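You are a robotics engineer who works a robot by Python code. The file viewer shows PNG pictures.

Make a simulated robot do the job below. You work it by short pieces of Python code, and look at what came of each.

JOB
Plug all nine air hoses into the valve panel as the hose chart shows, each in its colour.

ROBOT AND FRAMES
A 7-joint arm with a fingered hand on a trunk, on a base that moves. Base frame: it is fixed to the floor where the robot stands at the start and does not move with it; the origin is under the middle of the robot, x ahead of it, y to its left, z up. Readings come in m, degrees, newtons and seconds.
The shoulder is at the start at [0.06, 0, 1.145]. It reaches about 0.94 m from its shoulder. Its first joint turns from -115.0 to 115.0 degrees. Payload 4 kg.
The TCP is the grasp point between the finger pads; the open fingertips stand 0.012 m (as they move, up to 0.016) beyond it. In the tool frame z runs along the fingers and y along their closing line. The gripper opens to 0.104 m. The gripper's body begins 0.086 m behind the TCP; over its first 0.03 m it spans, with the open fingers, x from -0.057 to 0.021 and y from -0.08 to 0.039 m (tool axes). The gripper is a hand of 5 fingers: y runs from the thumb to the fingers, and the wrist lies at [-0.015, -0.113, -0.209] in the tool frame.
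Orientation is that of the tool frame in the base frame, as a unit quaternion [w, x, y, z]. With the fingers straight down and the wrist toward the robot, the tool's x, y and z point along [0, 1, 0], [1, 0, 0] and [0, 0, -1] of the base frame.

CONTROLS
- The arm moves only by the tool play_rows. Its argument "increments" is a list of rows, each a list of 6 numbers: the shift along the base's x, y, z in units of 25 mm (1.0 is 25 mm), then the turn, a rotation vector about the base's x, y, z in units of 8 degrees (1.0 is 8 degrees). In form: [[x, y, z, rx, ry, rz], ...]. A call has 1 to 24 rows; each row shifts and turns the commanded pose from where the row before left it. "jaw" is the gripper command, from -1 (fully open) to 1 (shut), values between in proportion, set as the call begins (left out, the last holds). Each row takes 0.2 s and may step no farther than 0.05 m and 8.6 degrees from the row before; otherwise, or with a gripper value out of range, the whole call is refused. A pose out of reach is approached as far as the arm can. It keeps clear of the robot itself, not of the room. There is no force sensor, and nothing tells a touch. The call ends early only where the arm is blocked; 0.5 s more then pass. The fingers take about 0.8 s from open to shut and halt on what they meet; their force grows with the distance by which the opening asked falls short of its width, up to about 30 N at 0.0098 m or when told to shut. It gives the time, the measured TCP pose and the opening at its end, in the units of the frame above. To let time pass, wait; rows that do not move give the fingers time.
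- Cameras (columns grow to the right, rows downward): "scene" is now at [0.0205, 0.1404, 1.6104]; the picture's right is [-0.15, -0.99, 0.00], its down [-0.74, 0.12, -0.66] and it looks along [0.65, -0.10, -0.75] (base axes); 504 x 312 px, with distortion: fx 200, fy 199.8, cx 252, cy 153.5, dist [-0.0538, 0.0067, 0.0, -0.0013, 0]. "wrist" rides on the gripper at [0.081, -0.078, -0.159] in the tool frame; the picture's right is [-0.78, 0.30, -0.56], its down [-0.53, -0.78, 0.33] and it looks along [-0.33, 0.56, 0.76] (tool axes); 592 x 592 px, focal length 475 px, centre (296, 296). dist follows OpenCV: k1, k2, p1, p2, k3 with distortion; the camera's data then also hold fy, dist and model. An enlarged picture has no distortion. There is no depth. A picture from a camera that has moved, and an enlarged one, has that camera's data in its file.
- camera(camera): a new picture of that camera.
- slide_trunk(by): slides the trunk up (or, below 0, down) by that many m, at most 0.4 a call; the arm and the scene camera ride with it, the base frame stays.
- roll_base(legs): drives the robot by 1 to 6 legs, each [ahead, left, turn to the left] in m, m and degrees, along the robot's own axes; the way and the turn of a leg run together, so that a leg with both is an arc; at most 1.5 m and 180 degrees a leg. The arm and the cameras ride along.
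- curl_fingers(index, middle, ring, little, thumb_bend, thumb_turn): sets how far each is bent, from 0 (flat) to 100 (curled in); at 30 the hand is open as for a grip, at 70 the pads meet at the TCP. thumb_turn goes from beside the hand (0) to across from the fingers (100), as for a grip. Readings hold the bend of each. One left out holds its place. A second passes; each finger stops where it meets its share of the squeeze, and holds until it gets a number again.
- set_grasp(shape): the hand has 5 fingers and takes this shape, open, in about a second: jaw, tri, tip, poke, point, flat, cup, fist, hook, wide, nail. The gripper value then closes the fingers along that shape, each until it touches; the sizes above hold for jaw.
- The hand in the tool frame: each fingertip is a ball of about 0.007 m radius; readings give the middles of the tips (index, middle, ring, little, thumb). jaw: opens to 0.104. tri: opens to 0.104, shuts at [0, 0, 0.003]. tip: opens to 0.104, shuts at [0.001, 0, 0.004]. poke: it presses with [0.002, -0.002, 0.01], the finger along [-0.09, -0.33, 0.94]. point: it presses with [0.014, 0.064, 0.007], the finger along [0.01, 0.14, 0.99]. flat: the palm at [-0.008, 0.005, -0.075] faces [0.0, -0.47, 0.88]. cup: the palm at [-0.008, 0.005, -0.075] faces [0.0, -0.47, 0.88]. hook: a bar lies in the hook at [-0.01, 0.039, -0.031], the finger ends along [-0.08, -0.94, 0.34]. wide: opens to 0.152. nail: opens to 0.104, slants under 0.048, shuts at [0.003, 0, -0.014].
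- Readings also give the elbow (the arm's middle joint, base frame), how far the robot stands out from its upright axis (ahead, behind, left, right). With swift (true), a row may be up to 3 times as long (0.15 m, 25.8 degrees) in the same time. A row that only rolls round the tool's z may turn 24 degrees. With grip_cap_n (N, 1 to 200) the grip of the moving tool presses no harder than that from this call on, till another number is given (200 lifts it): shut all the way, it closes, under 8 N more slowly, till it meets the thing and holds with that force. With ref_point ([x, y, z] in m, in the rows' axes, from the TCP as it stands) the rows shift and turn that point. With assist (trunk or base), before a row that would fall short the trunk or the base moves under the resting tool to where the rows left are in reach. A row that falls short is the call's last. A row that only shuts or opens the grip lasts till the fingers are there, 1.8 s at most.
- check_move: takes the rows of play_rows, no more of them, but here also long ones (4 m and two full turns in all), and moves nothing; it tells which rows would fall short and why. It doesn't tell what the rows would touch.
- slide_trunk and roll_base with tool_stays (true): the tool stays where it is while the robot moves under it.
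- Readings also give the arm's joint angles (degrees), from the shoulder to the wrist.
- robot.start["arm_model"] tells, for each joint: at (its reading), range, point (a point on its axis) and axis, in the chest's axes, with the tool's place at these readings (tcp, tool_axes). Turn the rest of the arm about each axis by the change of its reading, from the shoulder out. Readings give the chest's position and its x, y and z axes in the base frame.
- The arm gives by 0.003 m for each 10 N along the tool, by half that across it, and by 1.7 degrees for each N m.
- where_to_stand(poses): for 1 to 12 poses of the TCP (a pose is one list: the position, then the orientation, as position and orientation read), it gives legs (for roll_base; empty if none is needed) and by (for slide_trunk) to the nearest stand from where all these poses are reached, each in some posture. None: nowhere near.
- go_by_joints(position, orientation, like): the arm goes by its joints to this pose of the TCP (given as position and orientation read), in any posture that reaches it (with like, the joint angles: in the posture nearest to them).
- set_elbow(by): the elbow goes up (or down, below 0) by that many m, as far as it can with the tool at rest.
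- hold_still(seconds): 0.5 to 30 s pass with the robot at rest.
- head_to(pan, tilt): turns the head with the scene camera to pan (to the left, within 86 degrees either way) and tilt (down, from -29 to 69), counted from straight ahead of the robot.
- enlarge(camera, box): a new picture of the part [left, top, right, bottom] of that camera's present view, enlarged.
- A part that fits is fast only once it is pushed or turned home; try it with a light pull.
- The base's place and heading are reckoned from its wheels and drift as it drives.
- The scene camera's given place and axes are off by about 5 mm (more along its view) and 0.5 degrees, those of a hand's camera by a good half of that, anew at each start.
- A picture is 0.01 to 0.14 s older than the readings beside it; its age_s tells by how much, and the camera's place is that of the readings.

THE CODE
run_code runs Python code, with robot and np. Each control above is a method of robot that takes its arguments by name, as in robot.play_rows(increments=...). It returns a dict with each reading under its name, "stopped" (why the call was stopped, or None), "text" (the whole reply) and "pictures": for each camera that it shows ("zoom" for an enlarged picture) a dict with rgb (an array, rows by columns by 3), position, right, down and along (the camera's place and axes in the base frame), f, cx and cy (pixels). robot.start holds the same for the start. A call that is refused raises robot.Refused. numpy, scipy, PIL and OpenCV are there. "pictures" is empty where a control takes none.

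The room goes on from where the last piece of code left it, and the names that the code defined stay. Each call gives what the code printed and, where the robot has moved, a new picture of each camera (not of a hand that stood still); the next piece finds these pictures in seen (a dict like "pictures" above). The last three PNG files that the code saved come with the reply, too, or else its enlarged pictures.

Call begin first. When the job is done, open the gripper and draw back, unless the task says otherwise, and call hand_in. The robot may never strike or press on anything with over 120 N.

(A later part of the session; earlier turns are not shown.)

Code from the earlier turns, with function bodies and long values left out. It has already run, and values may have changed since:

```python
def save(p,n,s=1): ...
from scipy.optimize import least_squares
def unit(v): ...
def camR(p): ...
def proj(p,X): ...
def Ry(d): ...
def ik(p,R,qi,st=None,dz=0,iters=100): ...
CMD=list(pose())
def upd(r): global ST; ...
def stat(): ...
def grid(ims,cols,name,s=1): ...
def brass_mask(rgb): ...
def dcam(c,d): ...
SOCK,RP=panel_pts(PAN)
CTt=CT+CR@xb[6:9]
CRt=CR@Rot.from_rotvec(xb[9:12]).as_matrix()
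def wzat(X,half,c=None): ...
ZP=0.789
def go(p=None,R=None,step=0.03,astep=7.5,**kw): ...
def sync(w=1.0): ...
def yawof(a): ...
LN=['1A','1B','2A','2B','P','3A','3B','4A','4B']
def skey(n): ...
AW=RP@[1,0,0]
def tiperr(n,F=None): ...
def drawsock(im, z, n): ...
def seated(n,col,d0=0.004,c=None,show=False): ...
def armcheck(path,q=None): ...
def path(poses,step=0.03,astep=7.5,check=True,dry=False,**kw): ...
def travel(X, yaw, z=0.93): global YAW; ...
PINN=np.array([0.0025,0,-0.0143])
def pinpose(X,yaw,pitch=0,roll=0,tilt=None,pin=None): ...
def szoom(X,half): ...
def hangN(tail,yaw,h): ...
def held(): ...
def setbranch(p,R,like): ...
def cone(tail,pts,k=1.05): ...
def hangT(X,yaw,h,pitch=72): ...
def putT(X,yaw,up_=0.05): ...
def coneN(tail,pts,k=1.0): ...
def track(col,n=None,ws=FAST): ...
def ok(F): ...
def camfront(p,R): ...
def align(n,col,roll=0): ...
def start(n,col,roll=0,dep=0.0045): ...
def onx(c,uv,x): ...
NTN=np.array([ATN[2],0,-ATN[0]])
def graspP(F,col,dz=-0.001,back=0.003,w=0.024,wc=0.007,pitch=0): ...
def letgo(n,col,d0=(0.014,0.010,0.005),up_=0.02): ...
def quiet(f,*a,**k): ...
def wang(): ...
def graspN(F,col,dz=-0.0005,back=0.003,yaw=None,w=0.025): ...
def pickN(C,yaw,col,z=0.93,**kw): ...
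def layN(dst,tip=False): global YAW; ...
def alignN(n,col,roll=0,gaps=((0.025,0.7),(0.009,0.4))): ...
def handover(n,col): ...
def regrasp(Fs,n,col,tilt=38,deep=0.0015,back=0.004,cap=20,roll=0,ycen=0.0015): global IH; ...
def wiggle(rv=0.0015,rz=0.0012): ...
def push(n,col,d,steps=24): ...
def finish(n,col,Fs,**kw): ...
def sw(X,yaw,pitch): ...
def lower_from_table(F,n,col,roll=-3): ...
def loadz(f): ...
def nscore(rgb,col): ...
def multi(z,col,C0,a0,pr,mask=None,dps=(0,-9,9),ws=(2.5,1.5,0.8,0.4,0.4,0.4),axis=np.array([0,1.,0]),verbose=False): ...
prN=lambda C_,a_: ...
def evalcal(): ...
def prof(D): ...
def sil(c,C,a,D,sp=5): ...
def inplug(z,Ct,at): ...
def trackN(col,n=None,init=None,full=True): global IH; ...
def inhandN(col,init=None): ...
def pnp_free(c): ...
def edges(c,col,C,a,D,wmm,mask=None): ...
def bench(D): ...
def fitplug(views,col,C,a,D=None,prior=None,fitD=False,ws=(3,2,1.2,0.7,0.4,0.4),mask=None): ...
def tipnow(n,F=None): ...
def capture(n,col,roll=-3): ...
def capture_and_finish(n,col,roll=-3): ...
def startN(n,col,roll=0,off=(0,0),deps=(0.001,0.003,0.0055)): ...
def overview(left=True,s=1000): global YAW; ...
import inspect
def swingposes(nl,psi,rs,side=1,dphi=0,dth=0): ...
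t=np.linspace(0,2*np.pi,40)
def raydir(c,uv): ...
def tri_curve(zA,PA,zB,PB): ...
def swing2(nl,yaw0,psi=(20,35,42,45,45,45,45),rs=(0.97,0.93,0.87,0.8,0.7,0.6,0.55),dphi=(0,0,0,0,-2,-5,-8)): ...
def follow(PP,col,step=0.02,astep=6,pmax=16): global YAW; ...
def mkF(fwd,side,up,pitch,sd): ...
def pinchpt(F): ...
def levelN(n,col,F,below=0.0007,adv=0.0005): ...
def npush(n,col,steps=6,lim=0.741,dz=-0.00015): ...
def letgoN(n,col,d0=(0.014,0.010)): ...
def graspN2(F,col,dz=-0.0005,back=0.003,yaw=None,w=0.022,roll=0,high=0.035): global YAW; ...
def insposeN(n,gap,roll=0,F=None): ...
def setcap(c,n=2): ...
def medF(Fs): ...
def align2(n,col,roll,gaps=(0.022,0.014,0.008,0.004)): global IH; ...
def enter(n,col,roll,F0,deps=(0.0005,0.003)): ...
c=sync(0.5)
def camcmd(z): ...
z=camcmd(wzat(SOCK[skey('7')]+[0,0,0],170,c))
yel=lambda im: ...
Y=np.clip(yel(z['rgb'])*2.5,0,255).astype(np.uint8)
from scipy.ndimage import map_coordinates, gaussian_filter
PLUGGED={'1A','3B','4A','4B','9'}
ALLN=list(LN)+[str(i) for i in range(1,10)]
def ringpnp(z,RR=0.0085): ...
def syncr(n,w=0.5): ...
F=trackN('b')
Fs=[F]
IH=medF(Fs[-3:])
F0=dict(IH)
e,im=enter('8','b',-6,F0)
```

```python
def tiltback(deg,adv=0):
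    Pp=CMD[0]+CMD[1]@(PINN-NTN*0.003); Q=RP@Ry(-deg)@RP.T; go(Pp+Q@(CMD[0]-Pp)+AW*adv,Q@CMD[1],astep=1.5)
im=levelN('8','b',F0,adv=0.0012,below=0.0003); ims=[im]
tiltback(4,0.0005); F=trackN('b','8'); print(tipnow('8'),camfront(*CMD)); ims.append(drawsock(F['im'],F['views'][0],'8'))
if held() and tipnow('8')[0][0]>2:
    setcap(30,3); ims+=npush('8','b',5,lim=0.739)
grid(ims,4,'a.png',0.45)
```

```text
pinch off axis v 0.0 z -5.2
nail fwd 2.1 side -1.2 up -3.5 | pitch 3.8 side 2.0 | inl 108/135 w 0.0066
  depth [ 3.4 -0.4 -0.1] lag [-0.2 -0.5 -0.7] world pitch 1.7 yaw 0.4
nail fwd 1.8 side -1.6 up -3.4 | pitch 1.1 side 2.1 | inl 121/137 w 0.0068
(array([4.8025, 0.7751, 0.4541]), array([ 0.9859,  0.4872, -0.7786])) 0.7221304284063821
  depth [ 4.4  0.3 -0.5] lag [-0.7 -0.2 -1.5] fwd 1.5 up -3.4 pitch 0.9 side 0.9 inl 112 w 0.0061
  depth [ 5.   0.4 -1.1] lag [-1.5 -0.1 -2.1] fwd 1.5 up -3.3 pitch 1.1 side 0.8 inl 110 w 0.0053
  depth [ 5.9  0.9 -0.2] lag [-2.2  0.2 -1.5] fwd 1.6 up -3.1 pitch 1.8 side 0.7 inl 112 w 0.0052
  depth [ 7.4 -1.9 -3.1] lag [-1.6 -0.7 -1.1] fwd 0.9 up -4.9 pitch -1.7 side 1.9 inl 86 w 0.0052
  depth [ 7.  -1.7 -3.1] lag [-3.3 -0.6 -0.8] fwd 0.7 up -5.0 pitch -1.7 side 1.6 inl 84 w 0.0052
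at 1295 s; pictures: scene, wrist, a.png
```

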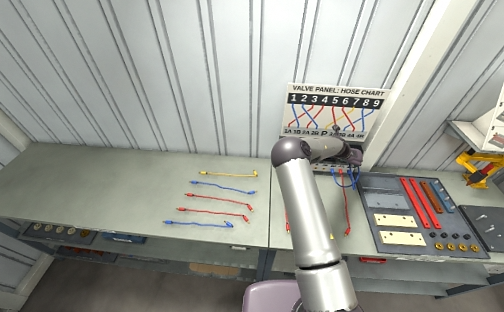

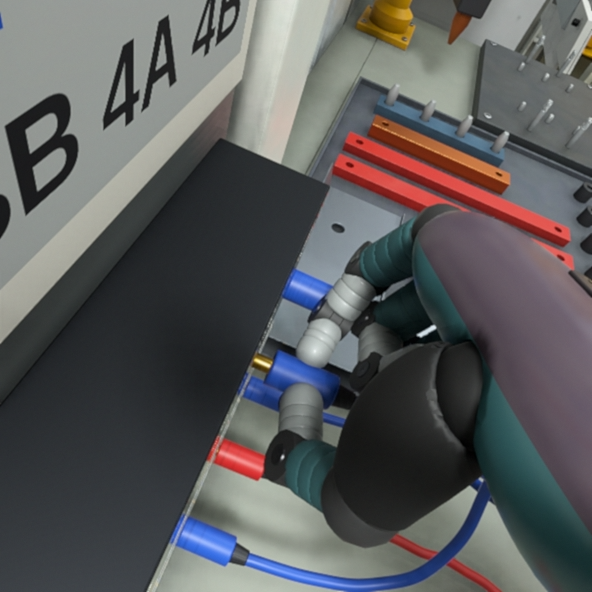

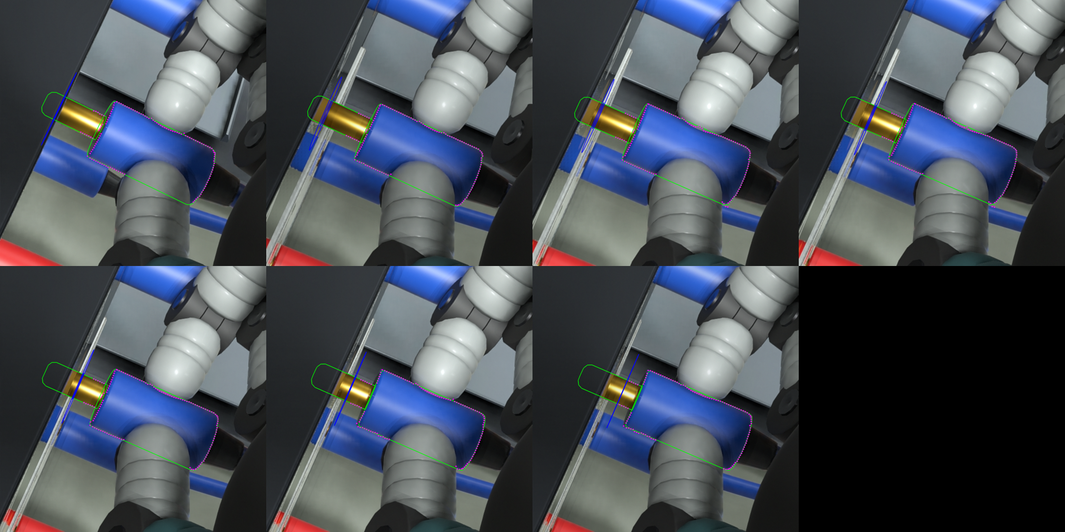

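```python
def pushN(n,col,steps=16,lim=0.739,lag0=None):
    ims=[]; log=[]; nw=0; good=False; e,lag=tipnow(n); L=-lag[0]; hist=[e[0]]
    for k in range(steps):
        tag=''
        if L>2.9 and e[0]<12.6 and (nw==0 or (nw==1 and L>4.3)):
            wiggle(*((0.0012,0.001) if nw==0 else (0.002,0.0015))); nw+=1; tag='w'
        else:
            if camfront(CMD[0]+AW*0.0015,CMD[1])>lim: tiltback(2); tag='t'
            go(CMD[0]+AW*0.0015+[0,0,-0.00005]); nw=0 if L<4.3 else nw
        F,_=quiet(trackN,col,n,full=False); e,lag=tipnow(n); L=-lag[0]; hist.append(e[0])
        log.append('%s%.1f/%.1f[f%.1f u%.1f p%.0f s%.0f]'%(tag,e[0],L,F['fwd'],F['up'],F['pitch'],F['side']))
        ims.append(drawsock(F['im'],F['views'][0],n))
        if not held() or F['fwd']<-2.5 or F['inl']<35: print('SLIPPING'); break
        if e[0]>13.0 and hist[-2]>12.6 and L>3.6: good=True; break
        if L>6.5: print('lag limit'); good=e[0]>12.6; break
    print(' '.join(log))
    go(CMD[0]-AW*(max(0,L)*1e-3+(0.001 if good else 0)),step=0.003)
    return ims,good
ims,g=pushN('8','b'); print(g)
if g: Fs=letgoN('8','b'); ims.append(Fs['im'])
grid(ims[-4:],4,'a.png',0.5)
```

```text
w7.6/2.8[f0.8 u-4.4 p-2 s2] 8.4/3.5[f0.7 u-4.6 p-2 s2] w8.7/2.8[f0.4 u-4.9 p-2 s1] 8.7/4.3[f0.4 u-4.7 p-2 s2] w9.0/4.0[f0.3 u-4.7 p-2 s1] 9.9/4.1[f-0.1 u-3.7 p-3 s1] w10.1/4.0[f0.0 u-4.0 p-3 s1] 10.5/5.1[f-0.0 u-3.9 p-2 s1] w11.3/4.7[f0.5 u-3.0 p1 s0] w14.1/1.7[f0.1 u-5.4 p1 s1] 14.2/2.9[f-0.0 u-5.7 p1 s1] 14.1/4.4[f-0.2 u-5.8 p1 s1]
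True
8 depth 11.1 v 0.7 z -0.4 yaw -0.3 pitch -0.6 inl 86/92
at 1316 s; pictures: scene, wrist, a.png
```

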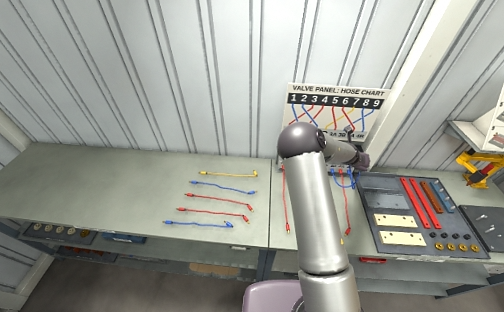

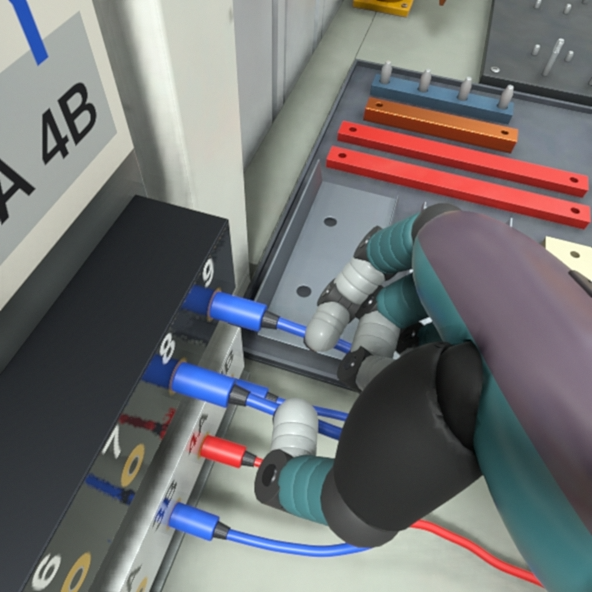

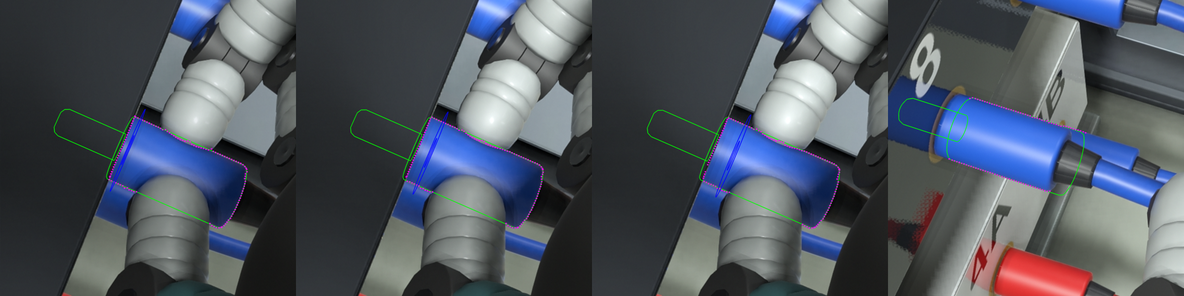

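```python
PLUGGED.add('8')
c=camcmd(sync(0.3)); Fa=seated('8','b',[0.014],c=c); Fb=seated('9','b',[0.014],c=c)
z=wzat(SOCK[skey('8')]+[-0.012,-0.02,0],75); grid([Fa['im'],Fb['im'],z['rgb']],3,'a.png',0.7)
```

```text
8 depth 14.0 v 0.8 z -0.2 yaw -0.1 pitch 0.3 inl 84/88
9 depth 14.1 v 0.3 z -0.8 yaw -1.1 pitch -1.8 inl 80/80
at 1316 s; pictures: a.png
```

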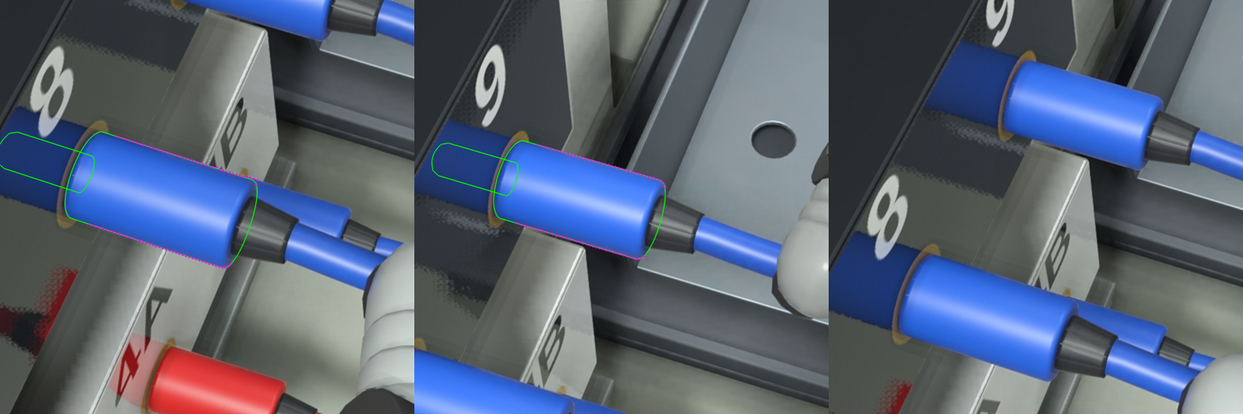

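```python
go(CMD[0]+[-0.03,0,0.08]); YAW=0
import linecache
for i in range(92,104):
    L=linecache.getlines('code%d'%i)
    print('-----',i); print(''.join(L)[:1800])
z=overview(left=True)
```

```text
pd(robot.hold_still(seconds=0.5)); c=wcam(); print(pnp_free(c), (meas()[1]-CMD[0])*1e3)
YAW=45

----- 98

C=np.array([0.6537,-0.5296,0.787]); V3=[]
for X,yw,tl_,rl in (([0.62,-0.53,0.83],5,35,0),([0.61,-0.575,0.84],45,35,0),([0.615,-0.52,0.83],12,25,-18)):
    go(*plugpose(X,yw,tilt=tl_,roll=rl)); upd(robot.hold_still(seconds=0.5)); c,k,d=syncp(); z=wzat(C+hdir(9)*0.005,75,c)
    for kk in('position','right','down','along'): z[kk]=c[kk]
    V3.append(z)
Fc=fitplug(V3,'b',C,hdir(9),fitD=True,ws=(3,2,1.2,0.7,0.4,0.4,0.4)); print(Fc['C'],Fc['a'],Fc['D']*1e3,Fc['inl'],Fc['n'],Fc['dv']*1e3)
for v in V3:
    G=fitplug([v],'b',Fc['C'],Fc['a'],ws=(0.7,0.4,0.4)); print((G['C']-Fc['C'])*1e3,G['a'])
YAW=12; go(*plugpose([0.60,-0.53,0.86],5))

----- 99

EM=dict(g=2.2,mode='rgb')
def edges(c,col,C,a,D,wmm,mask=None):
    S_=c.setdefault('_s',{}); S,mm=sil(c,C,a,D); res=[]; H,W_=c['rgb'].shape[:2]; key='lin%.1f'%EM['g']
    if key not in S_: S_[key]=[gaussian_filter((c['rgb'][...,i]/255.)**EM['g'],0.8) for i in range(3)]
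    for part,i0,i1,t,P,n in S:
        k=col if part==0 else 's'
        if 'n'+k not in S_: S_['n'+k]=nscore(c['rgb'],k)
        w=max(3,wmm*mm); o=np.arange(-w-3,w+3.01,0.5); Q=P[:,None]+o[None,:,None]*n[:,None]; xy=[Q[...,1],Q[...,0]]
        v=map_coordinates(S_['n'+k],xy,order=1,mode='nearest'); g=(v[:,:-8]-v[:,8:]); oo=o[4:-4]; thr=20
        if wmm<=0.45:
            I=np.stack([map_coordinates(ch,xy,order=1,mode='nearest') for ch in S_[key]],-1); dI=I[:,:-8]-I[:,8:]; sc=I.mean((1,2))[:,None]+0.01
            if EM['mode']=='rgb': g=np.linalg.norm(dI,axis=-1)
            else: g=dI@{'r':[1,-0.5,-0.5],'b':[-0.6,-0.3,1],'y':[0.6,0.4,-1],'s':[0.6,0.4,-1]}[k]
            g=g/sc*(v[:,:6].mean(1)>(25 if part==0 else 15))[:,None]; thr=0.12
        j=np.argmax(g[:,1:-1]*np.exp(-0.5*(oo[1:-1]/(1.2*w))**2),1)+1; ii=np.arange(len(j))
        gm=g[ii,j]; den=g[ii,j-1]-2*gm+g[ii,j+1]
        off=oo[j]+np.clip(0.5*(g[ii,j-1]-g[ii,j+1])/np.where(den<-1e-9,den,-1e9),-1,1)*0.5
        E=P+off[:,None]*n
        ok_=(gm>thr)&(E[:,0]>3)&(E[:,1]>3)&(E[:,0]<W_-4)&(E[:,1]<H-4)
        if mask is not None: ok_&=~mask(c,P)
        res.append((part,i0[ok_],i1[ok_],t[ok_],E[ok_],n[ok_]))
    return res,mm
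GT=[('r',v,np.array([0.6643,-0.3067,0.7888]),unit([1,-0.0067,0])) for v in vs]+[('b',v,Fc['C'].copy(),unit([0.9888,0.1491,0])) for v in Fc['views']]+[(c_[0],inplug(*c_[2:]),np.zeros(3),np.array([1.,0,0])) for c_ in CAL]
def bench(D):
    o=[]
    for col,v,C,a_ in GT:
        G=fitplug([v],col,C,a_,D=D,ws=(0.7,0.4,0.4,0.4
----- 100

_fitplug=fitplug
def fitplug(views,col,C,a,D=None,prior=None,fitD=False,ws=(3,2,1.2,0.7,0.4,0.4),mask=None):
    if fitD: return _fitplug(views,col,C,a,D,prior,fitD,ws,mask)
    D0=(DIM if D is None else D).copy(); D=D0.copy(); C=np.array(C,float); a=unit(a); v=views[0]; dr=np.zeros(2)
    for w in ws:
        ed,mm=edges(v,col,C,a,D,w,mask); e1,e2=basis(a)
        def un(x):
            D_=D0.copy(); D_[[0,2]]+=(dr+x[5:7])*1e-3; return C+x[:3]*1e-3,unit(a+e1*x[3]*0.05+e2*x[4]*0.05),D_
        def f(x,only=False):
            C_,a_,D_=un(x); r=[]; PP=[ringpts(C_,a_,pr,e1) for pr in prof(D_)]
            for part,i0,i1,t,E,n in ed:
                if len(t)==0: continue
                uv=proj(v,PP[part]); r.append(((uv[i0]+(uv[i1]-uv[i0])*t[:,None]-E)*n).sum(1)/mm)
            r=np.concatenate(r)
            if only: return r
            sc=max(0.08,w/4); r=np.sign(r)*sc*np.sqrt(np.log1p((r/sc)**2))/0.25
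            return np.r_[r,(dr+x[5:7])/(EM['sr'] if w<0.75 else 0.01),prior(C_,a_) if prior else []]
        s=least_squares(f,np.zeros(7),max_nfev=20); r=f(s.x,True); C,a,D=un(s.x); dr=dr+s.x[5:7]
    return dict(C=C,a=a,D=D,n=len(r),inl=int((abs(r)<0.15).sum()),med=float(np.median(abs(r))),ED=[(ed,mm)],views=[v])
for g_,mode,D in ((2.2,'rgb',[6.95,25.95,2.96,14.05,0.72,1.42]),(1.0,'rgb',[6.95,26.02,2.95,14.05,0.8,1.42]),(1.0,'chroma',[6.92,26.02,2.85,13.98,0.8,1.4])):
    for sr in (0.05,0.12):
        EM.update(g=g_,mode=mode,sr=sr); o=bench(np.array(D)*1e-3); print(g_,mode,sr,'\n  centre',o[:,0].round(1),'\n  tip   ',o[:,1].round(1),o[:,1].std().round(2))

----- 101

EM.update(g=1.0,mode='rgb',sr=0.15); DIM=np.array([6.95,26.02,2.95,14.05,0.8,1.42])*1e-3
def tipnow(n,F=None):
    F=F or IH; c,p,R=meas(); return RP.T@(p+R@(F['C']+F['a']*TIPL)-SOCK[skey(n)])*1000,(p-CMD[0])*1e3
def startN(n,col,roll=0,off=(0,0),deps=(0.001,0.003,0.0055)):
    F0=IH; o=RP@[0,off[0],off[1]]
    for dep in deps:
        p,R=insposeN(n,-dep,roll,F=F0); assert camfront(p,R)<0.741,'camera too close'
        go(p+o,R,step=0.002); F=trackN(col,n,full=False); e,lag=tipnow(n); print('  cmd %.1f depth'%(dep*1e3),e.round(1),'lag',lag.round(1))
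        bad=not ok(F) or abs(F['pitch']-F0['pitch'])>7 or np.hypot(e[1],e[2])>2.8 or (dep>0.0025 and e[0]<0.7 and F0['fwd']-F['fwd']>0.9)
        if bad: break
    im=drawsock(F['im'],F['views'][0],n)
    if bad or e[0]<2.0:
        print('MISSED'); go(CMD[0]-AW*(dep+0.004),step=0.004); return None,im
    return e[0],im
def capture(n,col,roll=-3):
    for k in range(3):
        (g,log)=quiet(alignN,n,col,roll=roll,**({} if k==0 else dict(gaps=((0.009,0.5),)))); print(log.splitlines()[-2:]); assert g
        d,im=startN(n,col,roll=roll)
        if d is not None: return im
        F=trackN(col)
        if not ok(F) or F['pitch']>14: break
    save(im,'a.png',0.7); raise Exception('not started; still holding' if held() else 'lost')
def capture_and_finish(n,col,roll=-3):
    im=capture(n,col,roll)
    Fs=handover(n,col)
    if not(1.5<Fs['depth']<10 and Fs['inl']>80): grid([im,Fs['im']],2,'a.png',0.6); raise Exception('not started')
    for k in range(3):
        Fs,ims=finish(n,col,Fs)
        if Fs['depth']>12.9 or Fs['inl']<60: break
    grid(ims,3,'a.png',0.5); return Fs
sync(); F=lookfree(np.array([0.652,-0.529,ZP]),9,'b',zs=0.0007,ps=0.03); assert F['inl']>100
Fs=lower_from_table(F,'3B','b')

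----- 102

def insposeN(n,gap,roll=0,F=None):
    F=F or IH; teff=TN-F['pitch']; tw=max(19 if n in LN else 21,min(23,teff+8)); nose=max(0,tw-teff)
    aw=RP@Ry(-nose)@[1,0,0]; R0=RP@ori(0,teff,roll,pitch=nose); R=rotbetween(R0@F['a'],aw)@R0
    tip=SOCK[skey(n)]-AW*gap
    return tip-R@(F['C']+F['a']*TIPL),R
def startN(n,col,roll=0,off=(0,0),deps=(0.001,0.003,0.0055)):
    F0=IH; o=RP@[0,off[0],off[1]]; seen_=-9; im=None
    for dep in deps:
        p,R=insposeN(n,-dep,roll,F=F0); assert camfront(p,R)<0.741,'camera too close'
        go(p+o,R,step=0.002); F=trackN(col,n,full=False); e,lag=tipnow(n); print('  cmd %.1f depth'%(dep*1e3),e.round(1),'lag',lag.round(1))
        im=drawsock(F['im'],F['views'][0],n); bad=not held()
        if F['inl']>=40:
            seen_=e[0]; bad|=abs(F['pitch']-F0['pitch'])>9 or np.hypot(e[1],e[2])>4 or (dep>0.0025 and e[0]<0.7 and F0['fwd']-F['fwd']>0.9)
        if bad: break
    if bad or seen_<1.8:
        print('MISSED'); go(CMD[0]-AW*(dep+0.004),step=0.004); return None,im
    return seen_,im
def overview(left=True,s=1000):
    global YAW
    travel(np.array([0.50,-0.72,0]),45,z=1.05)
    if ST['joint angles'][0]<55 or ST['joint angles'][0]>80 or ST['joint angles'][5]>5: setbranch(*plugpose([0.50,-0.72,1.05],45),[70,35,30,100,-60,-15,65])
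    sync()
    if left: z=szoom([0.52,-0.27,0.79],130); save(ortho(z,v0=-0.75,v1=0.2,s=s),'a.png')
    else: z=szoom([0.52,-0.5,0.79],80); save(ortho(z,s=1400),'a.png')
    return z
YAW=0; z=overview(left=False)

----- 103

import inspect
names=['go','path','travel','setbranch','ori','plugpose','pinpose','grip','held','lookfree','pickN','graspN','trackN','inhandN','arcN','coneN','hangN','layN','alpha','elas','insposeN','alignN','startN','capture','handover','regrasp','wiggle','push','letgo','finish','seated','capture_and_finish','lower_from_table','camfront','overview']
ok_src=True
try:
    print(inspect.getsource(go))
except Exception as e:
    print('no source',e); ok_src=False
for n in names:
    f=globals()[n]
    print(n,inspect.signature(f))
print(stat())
at 1324 s; pictures: scene, wrist, a.png
```

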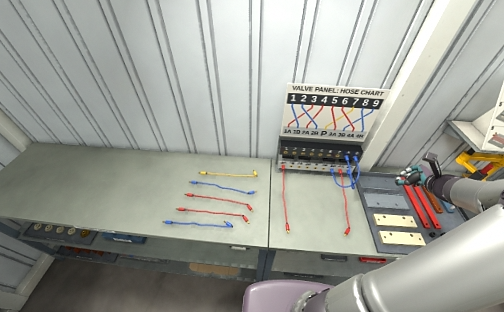

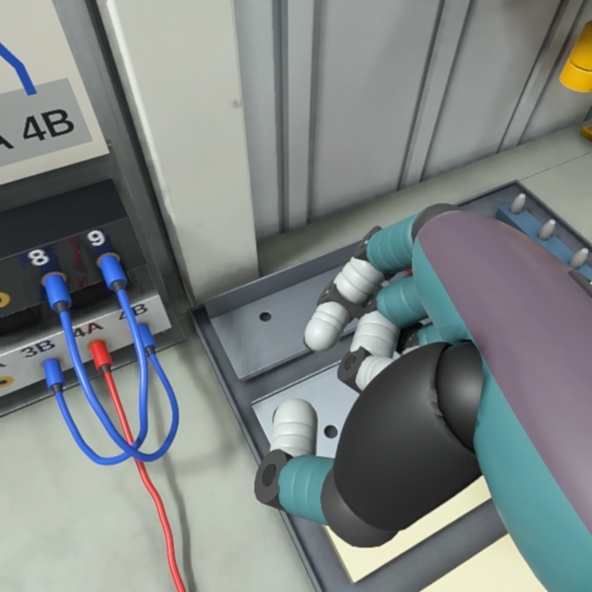

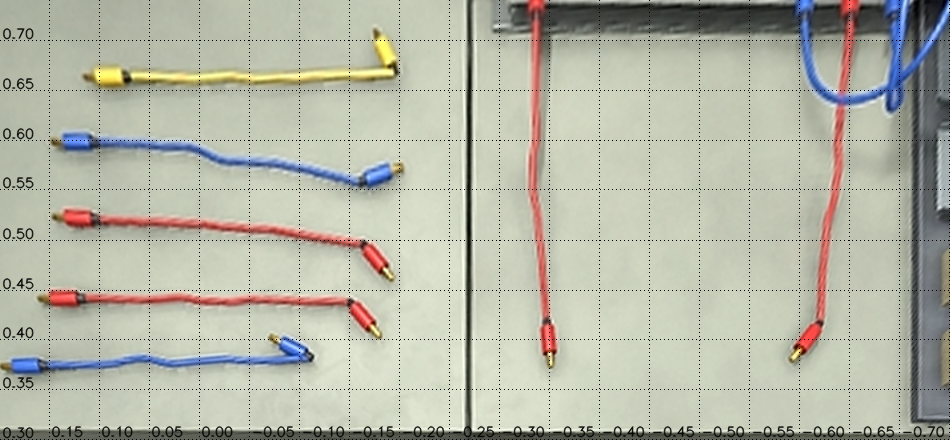

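```python
def liftposes(C,tl):
    tl=np.array([tl[0],tl[1],ZP]); az=yawof(np.r_[C[:2],ZP]-tl); L=np.linalg.norm(np.array(C[:2])-tl[:2])-0.003
    return coneN(tl,[(az,12,L),(az,28,L-0.002),(az,45,L-0.003),(az,60,L),(az,72,L+0.015)])+[hangN(tl,90,0.335),hangN(tl,90,0.385)]
def landposes(n,u0=0.35,dv=0.0):
    v=SOCK[skey(n)][1]; d=np.array([u0,v+dv,ZP]); P=[]
    top=[pinpose(d+[0.015,0.035,0.385],65,pitch=62)]
    for el,r,yw,pt in ((86,0.34,60,62),(74,0.333,42,58),(60,0.33,25,48),(45,0.328,12,36),(30,0.322,4,24),(18,0.315,0,12),(10,0.305,0,4)):
        X=d+r*np.array([np.cos(np.radians(el)),0,np.sin(np.radians(el))]); X[1]=v+dv*np.sin(np.radians(el))+(0.03*np.sin(np.radians(yw))); P.append(pinpose(X,yw,pitch=pt))
    return top,P
C=np.array([0.440,0.135,ZP]); LP=liftposes(C,[0.435,-0.152]); top,LD=landposes('3A')
q,e=ik(*pinpose(C,90),[60,60,40,100,-80,-30,60]); print(q.round(0),e)
armcheck(LP+top+LD,q); print([round(camfront(*x),3) for x in LD])
```

```text
[-40.  74.  26.  79.  66. -37. -30.] 7.452008676072407e-07
[0.44  0.131 0.835] [-33.  67.  29.  90.  47. -37.  -8.] 0.0
[0.439 0.106 0.91 ] [-19.  62.  39. 103.  22. -41.  13.] 0.0
[0.439 0.059 0.979] [ -1.  62.  49. 115.  -2. -48.  30.] 0.0
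[0.438 0.004 1.03 ] [ 15.  67.  54. 123. -22. -53.  41.] 0.0
[ 0.437 -0.046  1.07 ] [ 27.  64.  58. 128. -31. -51.  48.] 0.0
[ 0.435 -0.098  1.12 ] [ 43.  56.  66. 132. -38. -41.  58.] 0.0
[ 0.435 -0.098  1.17 ] [ 49.  48.  76. 132. -34. -35.  64.] 0.0
[ 0.371 -0.492  1.17 ] [112. 129. 124. 131. -73.  60.  63.] 0.0
[ 0.381 -0.502  1.124] [112. 144. 124. 132. -85.  67.  60.] 0.0
[ 0.452 -0.511  1.104] [ 104.  143.  116.  137. -122.   59.   82.] 0.0
[ 0.526 -0.522  1.067] [  83.  138.  114.  133. -160.   72.  104.] 0.0
[ 0.592 -0.531  1.011] [  73.  108.   95.  119. -164.   82.  139.] 0.0
[ 0.637 -0.537  0.938] [  60.  108.   93.  103. -162.   90.  139.] 0.0
[ 0.655 -0.54   0.873] [  52.  109.   92.   90. -156.   93.  136.] 0.0
[ 0.654 -0.54   0.828] [  48.  110.   91.   82. -153.   92.  132.] 0.0
[np.float64(0.262), np.float64(0.319), np.float64(0.41), np.float64(0.514), np.float64(0.601), np.float64(0.661), np.float64(0.685)]
at 1324 s; pictures: none, as the robot has not moved
```

```python
travel(np.array([0.47,-0.3,0]),80,z=1.05); travel(np.array([0.44,0.09,0]),90,z=1.0); print(stat())
F,F2=pickN([0.440,0.135],90,'r'); setcap(12); print(stat())
LP=liftposes(F['C'],[0.435,-0.152]); path(LP+top,dry=True); path(LP[:1]+LP[3:4]+LP[-1:]+top+LD[1::2],dry=True)
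grid([F['im'],F2['im']],2,'a.png',0.5)
```

```text
p [0.4414 0.086  1.0029] err mm [ 0.4 -1.5  0. ] deg [-0.1  0.1 -0.3] q [-60.4, 35.8, -13.5, 104.1, 28.6, -8.0, 34.8] w 0.0219 chest z 1.1444
None
plug [0.4403 0.1336 0.7882] yaw 90.4 pitch 0.0 inl 153 157 med 0.012
nail fwd 3.1 side -1.2 up -0.4 | pitch 0.4 side -2.0 | inl 176/179 w 0.0081
nail fwd 3.1 side -1.2 up -0.4 | pitch 1.9 side -1.7 | inl 173/179 w 0.0081
p [0.4396 0.1354 0.7896] err mm [-0.7  2.2 -0.1] deg [0.1 0.1 0.1] q [-77.2, 72.5, -30.7, 81.4, 46.3, -1.5, 34.5] w 0.007 chest z 1.1445
None
every row is in reach
fingertips at the last pose, as now bent (base frame): [[0.621, -0.104, 1.175], [0.625, -0.152, 1.168], [0.626, -0.162, 1.154], [0.627, -0.169, 1.142], [0.6, -0.113, 1.174]] 11
every row is in reach
fingertips at the last pose, as now bent (base frame): [[0.849, 0.058, 0.886], [0.816, 0.043, 0.917], [0.801, 0.032, 0.915], [0.791, 0.024, 0.913], [0.832, 0.073, 0.887]] 16
at 1340 s; pictures: scene, wrist, a.png
```

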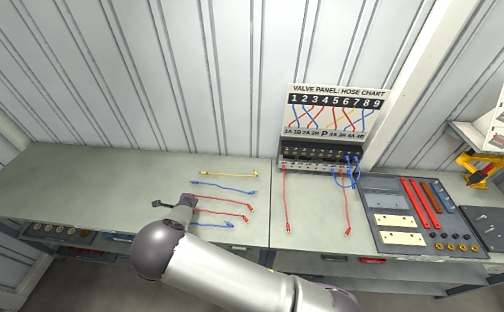

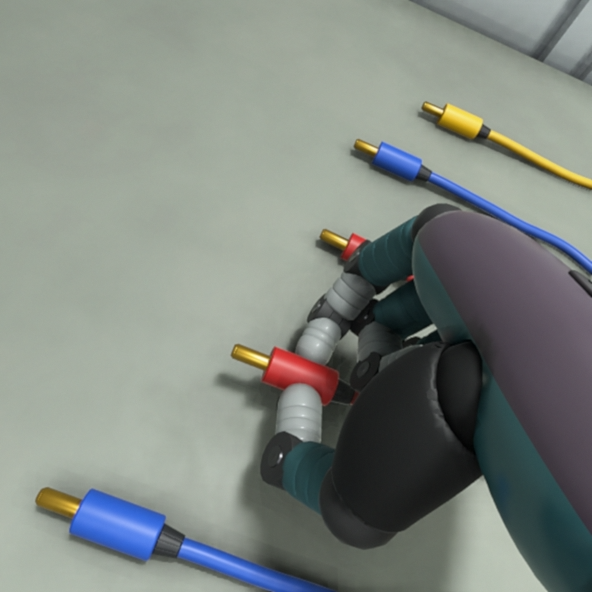

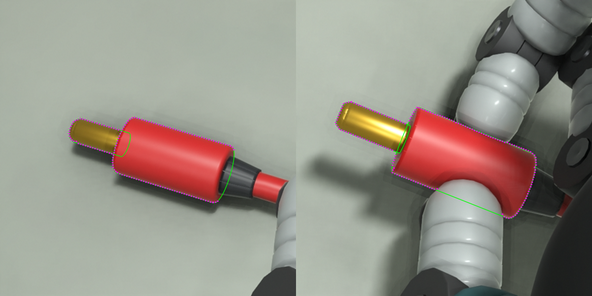

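```python
path(LP,step=0.025); F=trackN('r',full=False); ims=[F['im']]; print(stat()); assert held()
path(top,step=0.025); upd(robot.hold_still(seconds=1.0)); F=trackN('r',full=False); ims.append(F['im']); YAW=65; print(stat())
z=szoom([0.40,-0.5,0.88],90); save(z,'b.png',1.4); grid(ims,2,'a.png',0.4); path(LD,dry=True)
```

```text
nail fwd 2.7 side -1.2 up -1.1 | pitch 4.6 side -2.8 | inl 158/176 w 0.0068
p [ 0.4353 -0.0955  1.1718] err mm [0.3 2.5 1.5] deg [-0.2 -0.3 -0. ] q [1.7, 18.8, 17.5, 132.2, -44.6, -60.0, 102.9] w 0.0068 chest z 1.1457
None
nail fwd 2.8 side -1.2 up -0.9 | pitch 6.0 side -2.8 | inl 164/177 w 0.0069
p [ 0.3703 -0.4908  1.1715] err mm [-0.5  1.5  2. ] deg [ 0.1 -0.3 -0.1] q [45.9, 17.5, -18.6, 130.9, -91.6, -90.3, 117.3] w 0.0069 chest z 1.1452
None
every row is in reach
fingertips at the last pose, as now bent (base frame): [[0.849, 0.059, 0.843], [0.82, 0.046, 0.878], [0.805, 0.036, 0.879], [0.795, 0.028, 0.879], [0.832, 0.074, 0.844]] 7
at 1353 s; pictures: scene, wrist, b.png, a.png
```

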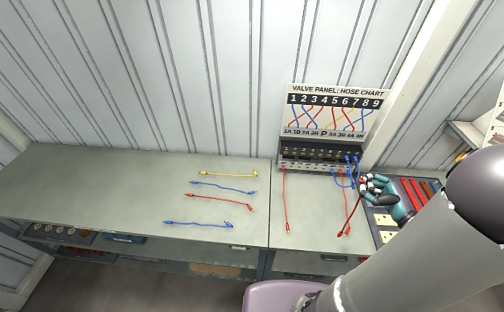

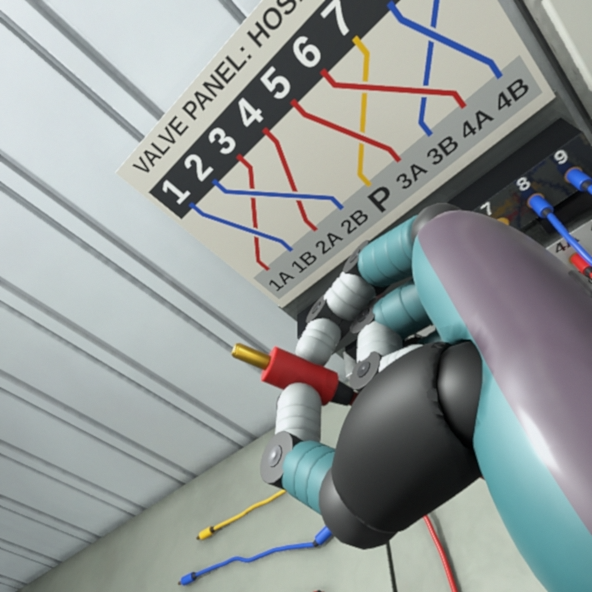

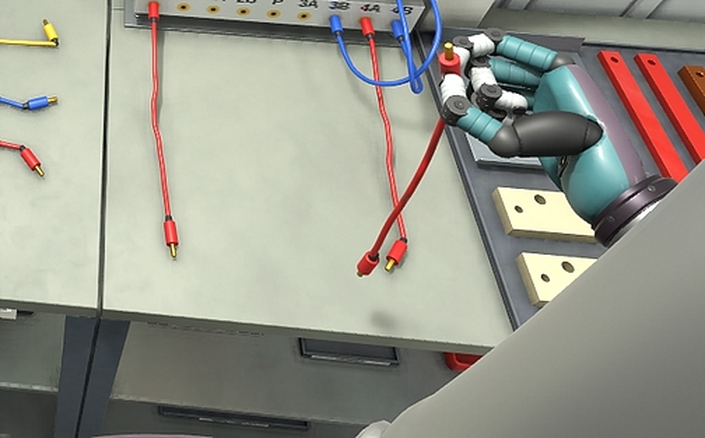

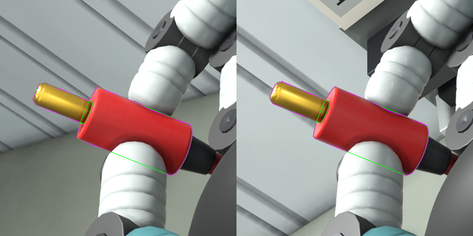

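```python
def landposes(n,u0=0.375,dv=0.02):
    v=SOCK[skey(n)][1]; d=np.array([u0,v+dv,ZP]); P=[]
    top=[pinpose(d+[0.015,0.035,0.385],65,pitch=62)]
    for el,r,yw,pt in ((86,0.34,60,62),(74,0.33,42,58),(60,0.322,25,48),(45,0.315,12,35),(30,0.305,4,22),(18,0.295,0,10),(10,0.285,0,3)):
        X=d+r*np.array([np.cos(np.radians(el)),0,np.sin(np.radians(el))]); X[1]=v+dv*np.sin(np.radians(el))+(0.03*np.sin(np.radians(yw))); X[0]=min(X[0],0.652); P.append(pinpose(X,yw,pitch=pt))
    return top,P
top,LD=landposes('3A'); path(top,step=0.01); upd(robot.hold_still(seconds=0.8))
path(LD[:4],step=0.02); F=trackN('r',full=False); ims=[F['im']]; assert held()
path(LD[4:],step=0.02); F=trackN('r'); ims.append(F['im']); YAW=0; print(stat())
z=szoom([0.52,-0.52,0.80],75); save(z,'b.png',1.4); grid(ims,2,'a.png',0.4)
```

```text
nail fwd 2.9 side -1.1 up -1.0 | pitch 6.5 side -2.7 | inl 153/177 w 0.0068
nail fwd 2.8 side -1.0 up -1.2 | pitch 6.3 side -2.8 | inl 154/178 w 0.0067
p [ 0.6555 -0.5343  0.8242] err mm [ 0.2  2.  -0.1] deg [-0.2  0.1  0.2] q [-3.7, 64.6, -12.8, 81.8, 113.9, -28.0, -24.1] w 0.0067 chest z 1.1466
None
at 1364 s; pictures: scene, wrist, b.png, a.png
```

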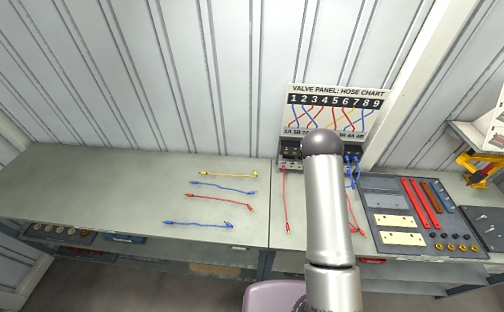

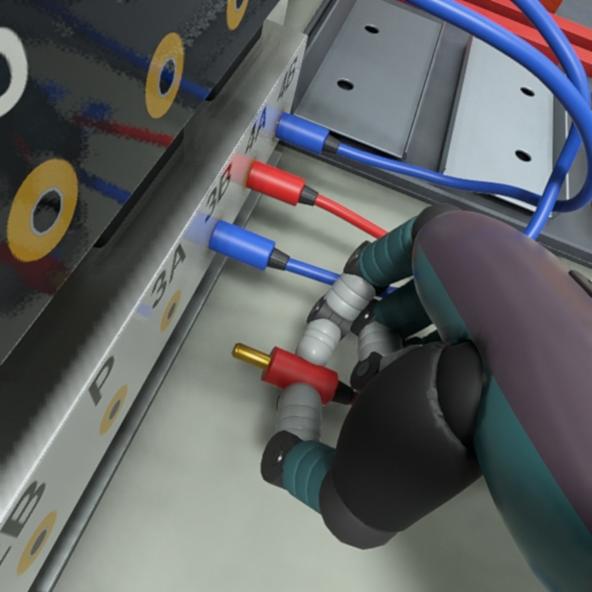

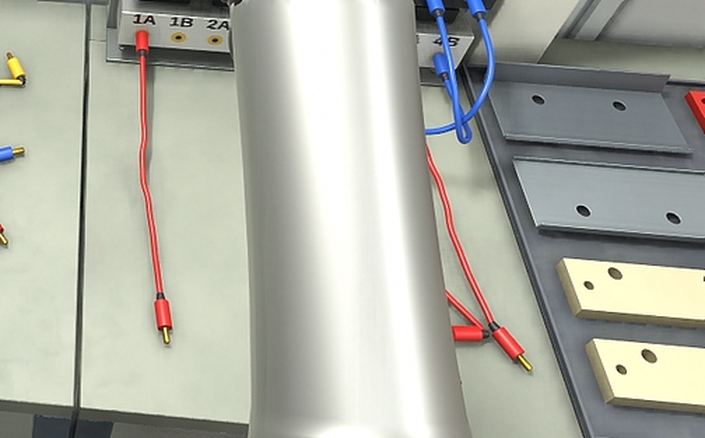

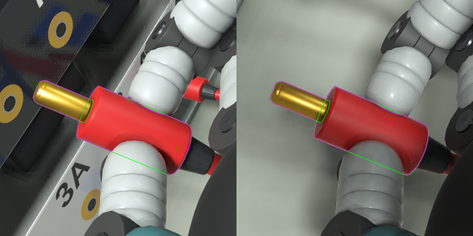

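```python
def align3(n,col,roll,gaps=(0.03,0.02,0.011,0.004)):
    global IH
    Fs=[]
    for i,gap in enumerate(gaps):
        p,R=insposeN(n,gap,roll); assert camfront(p,R)<0.737
        go(p,R,step=0.008,astep=4)
        if i<2 or n in LN and i<3: syncr(n,0.5 if i==0 else 0.0)
        F=trackN(col); e=tiperr(n); Fs.append(F)
        if not(held() and F['inl']>45): raise Exception('grasp bad')
    IH=medF(Fs[-3:]); print('use fwd %.1f up %.1f pitch %.1f side %.1f'%(IH['fwd'],IH['up'],IH['pitch'],IH['side']),'camfront at 3mm %.3f'%camfront(*insposeN(n,-0.003,roll)))
    go(*insposeN(n,0.002,roll),step=0.003); return drawsock(F['im'],F['views'][0],n)
def start3(n,col,roll,**kw):
    global F0
    im0=align3(n,col,roll,**kw); F0=dict(IH); setcap(7)
    e,im=enter(n,col,roll,F0); return e[0]>1.5,[im0,im]
def home3(n,col,roll=None):
    ims=[levelN(n,col,F0,adv=0.0012,below=0.0003)]
    tl=np.degrees(np.arctan2(CMD[1][0,2],-CMD[1][2,2]))
    if tl<21: tiltback(22-tl,0.0005)
    setcap(30,3); im2,g=pushN(n,col,steps=24); ims+=im2[-2:]
    if not g: return None,ims
    PLUGGED.add(n); Fs=letgoN(n,col,d0=(0.014,)); ims.append(Fs['im']); return Fs,ims
TWU=19
g,ims=start3('3A','r',-4); print(g); grid(ims,2,'a.png',0.7)
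```

```text
rings [] pinch corr [0. 0. 0.]
nail fwd 2.8 side -1.0 up -1.1 | pitch 6.7 side -3.1 | inl 153/177 w 0.0067
  tip rel socket u -30.6 v 1.6 z 0.8 | yaw 0.5 pitch 8.4
  rings [] pinch corr [ 0. -0.  0.]
nail fwd 2.8 side -1.1 up -1.0 | pitch 6.9 side -3.2 | inl 153/178 w 0.0066
  tip rel socket u -20.0 v 0.1 z 0.2 | yaw 0.1 pitch 8.2
  rings [] pinch corr [ 0. -0.  0.]
nail fwd 2.8 side -1.1 up -1.0 | pitch 7.0 side -3.2 | inl 153/178 w 0.0066
  tip rel socket u -11.0 v 0.0 z 0.1 | yaw 0.0 pitch 8.1
nail fwd 2.7 side -1.0 up -1.2 | pitch 7.4 side -3.4 | inl 152/177 w 0.0066
  tip rel socket u -4.1 v 0.0 z 0.0 | yaw 0.2 pitch 8.4
use fwd 2.8 up -1.0 pitch 7.0 side -3.2 camfront at 3mm 0.731
nail fwd 2.9 side -1.1 up -2.2 | pitch 10.0 side -2.8 | inl 105/125 w 0.0067
  cmd 0.5 depth [0.2 0.9 1.3] lag [-0.2  0.9  1. ]
nail fwd 2.8 side -1.3 up -2.1 | pitch 9.8 side -3.7 | inl 105/127 w 0.0068
  cmd 3.0 depth [2.  0.9 1. ] lag [-0.9  0.4  0.8]
True
at 1371 s; pictures: scene, wrist, a.png
```

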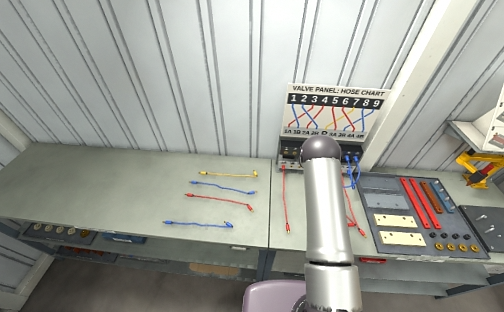

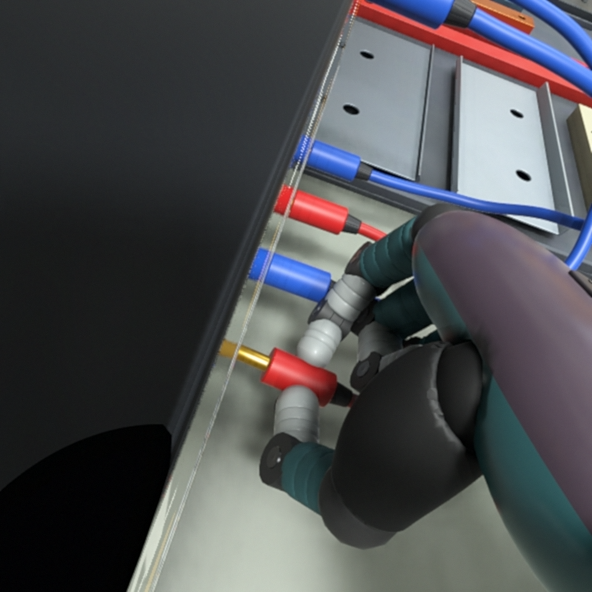

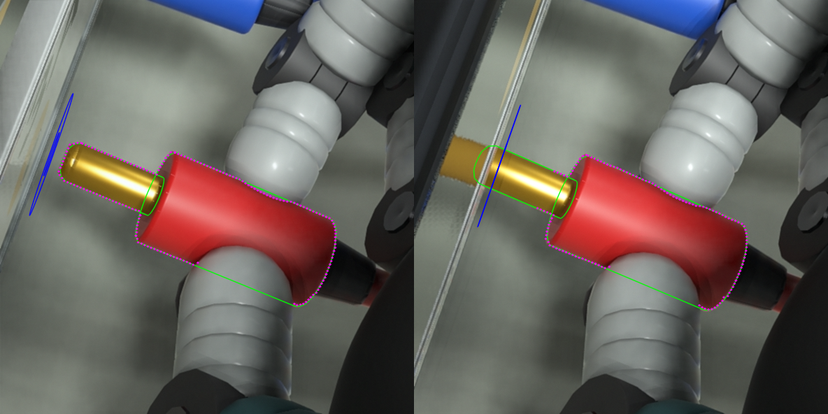

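```python
Fs,ims=home3('3A','r'); grid(ims,4,'a.png',0.5); print(stat())
```

```text
pinch off axis v -0.0 z -4.1
nail fwd 1.7 side -0.2 up -4.5 | pitch -0.1 side -4.4 | inl 98/126 w 0.0068
  depth [ 2.5 -0.9 -2.1] lag [-0.9 -0.1  0.9] world pitch 0.9 yaw 0.7
SLIPPING
4.5/0.5[f1.9 u-3.3 p-3 s-2] 6.4/0.5[f2.3 u-2.4 p2 s-5] 7.2/1.0[f2.0 u-3.0 p1 s-5] 7.6/2.0[f2.0 u-2.9 p2 s-5] t9.0/1.8[f1.7 u-2.2 p1 s-6] 9.0/2.9[f1.3 u-2.8 p0 s-6] w8.8/2.9[f1.0 u-3.3 p-1 s-6] 9.0/4.2[f0.9 u-3.1 p-0 s-6] w10.5/2.7[f1.0 u-3.2 p-0 s-5] 10.6/4.1[f1.0 u-3.0 p0 s-5] w11.6/3.2[f-9.0 u-9.0 p0 s0]
p [ 0.6962 -0.541   0.8234] err mm [ 0.3  0.6 -0.5] deg [-0.2  0.2  0. ] q [-2.2, 70.3, -9.5, 68.6, 119.6, -38.7, -30.7] w 0.0043 chest z 1.1456
None
at 1386 s; pictures: scene, wrist, a.png
```

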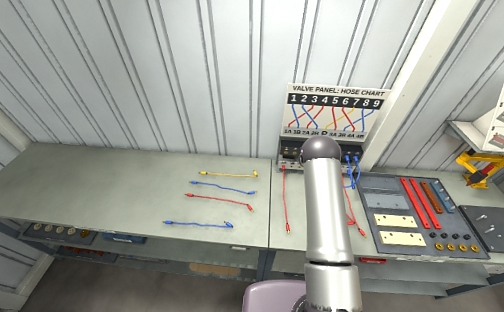

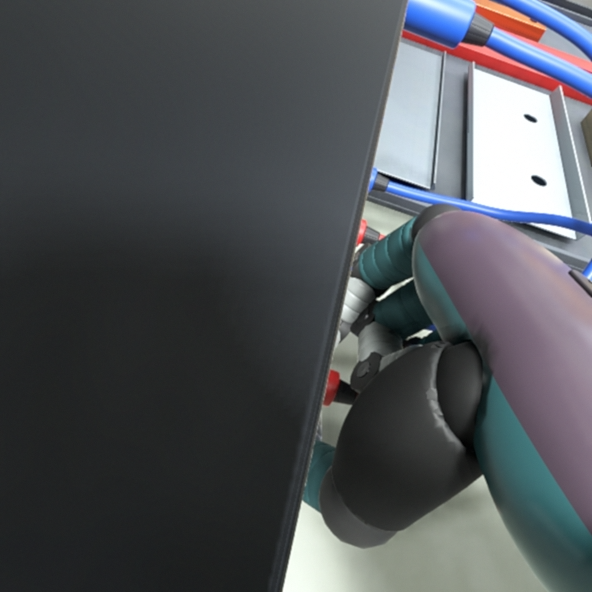

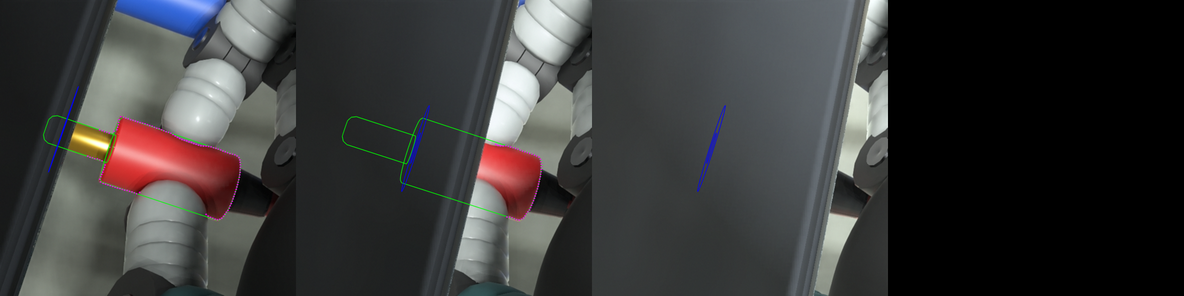

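```python
tiltback(5); F=trackN('r','3A',init=(mkF(1,-1,-3,-5,-5)['C'],mkF(1,-1,-3,-5,-5)['a'])); print(tipnow('3A'),camfront(*CMD))
ims,g=pushN('3A','r',lim=0.728); print(g)
if g: PLUGGED.add('3A'); Fs=letgoN('3A','r',d0=(0.014,)); ims.append(Fs['im'])
grid(ims[-4:],4,'a.png',0.5)
```

```text
nail fwd 2.2 side -1.2 up -2.1 | pitch -5.9 side -3.1 | inl 103/125 w 0.0041
(array([12.1751,  0.2865, -0.3377]), array([-0.551 ,  0.5116, -0.0425])) 0.7210665716154769
12.2/1.8[f2.1 u-2.1 p-6 s-4] 12.2/3.2[f2.0 u-2.0 p-5 s-4] w12.9/2.4[f1.9 u-2.3 p-5 s-4] 13.3/3.4[f1.8 u-2.4 p-5 s-4] 13.7/4.4[f1.6 u-3.2 p-5 s-4]
True
3A depth 13.8 v 0.2 z 0.8 yaw 0.9 pitch 3.2 inl 80/89
at 1396 s; pictures: scene, wrist, a.png
```

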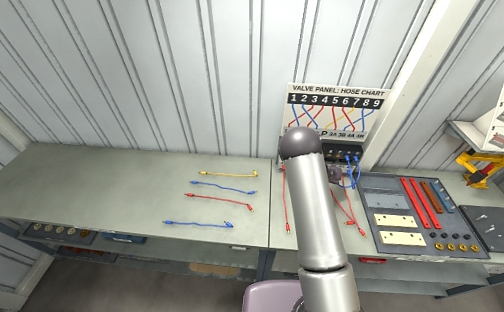

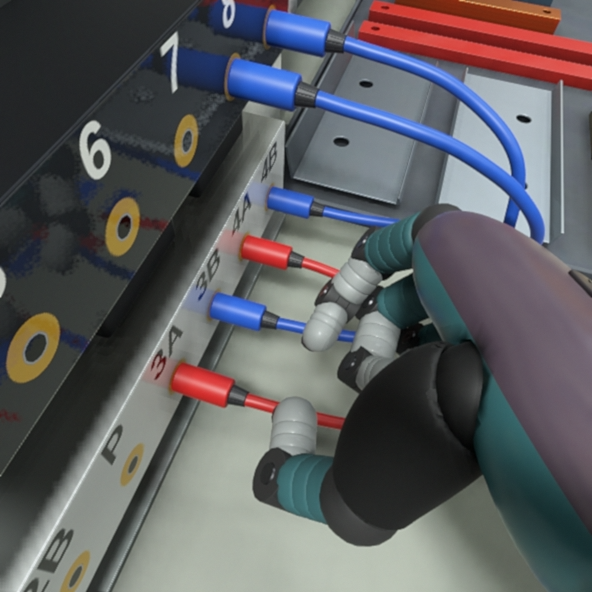

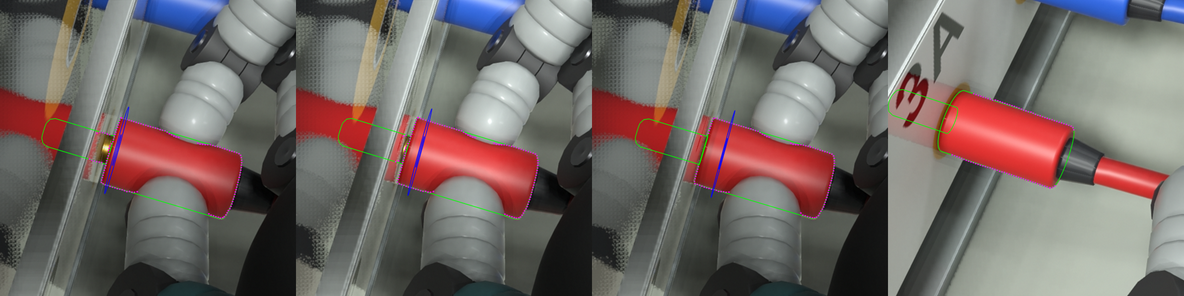

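```python
go(CMD[0]+[-0.02,0.02,0.04]); go(CMD[0]+[-0.03,0.02,0.12]); YAW=0
z=overview(left=False); save(z,'b.png',1.6)
```

```text
at 1406 s; pictures: scene, wrist, a.png, b.png
```

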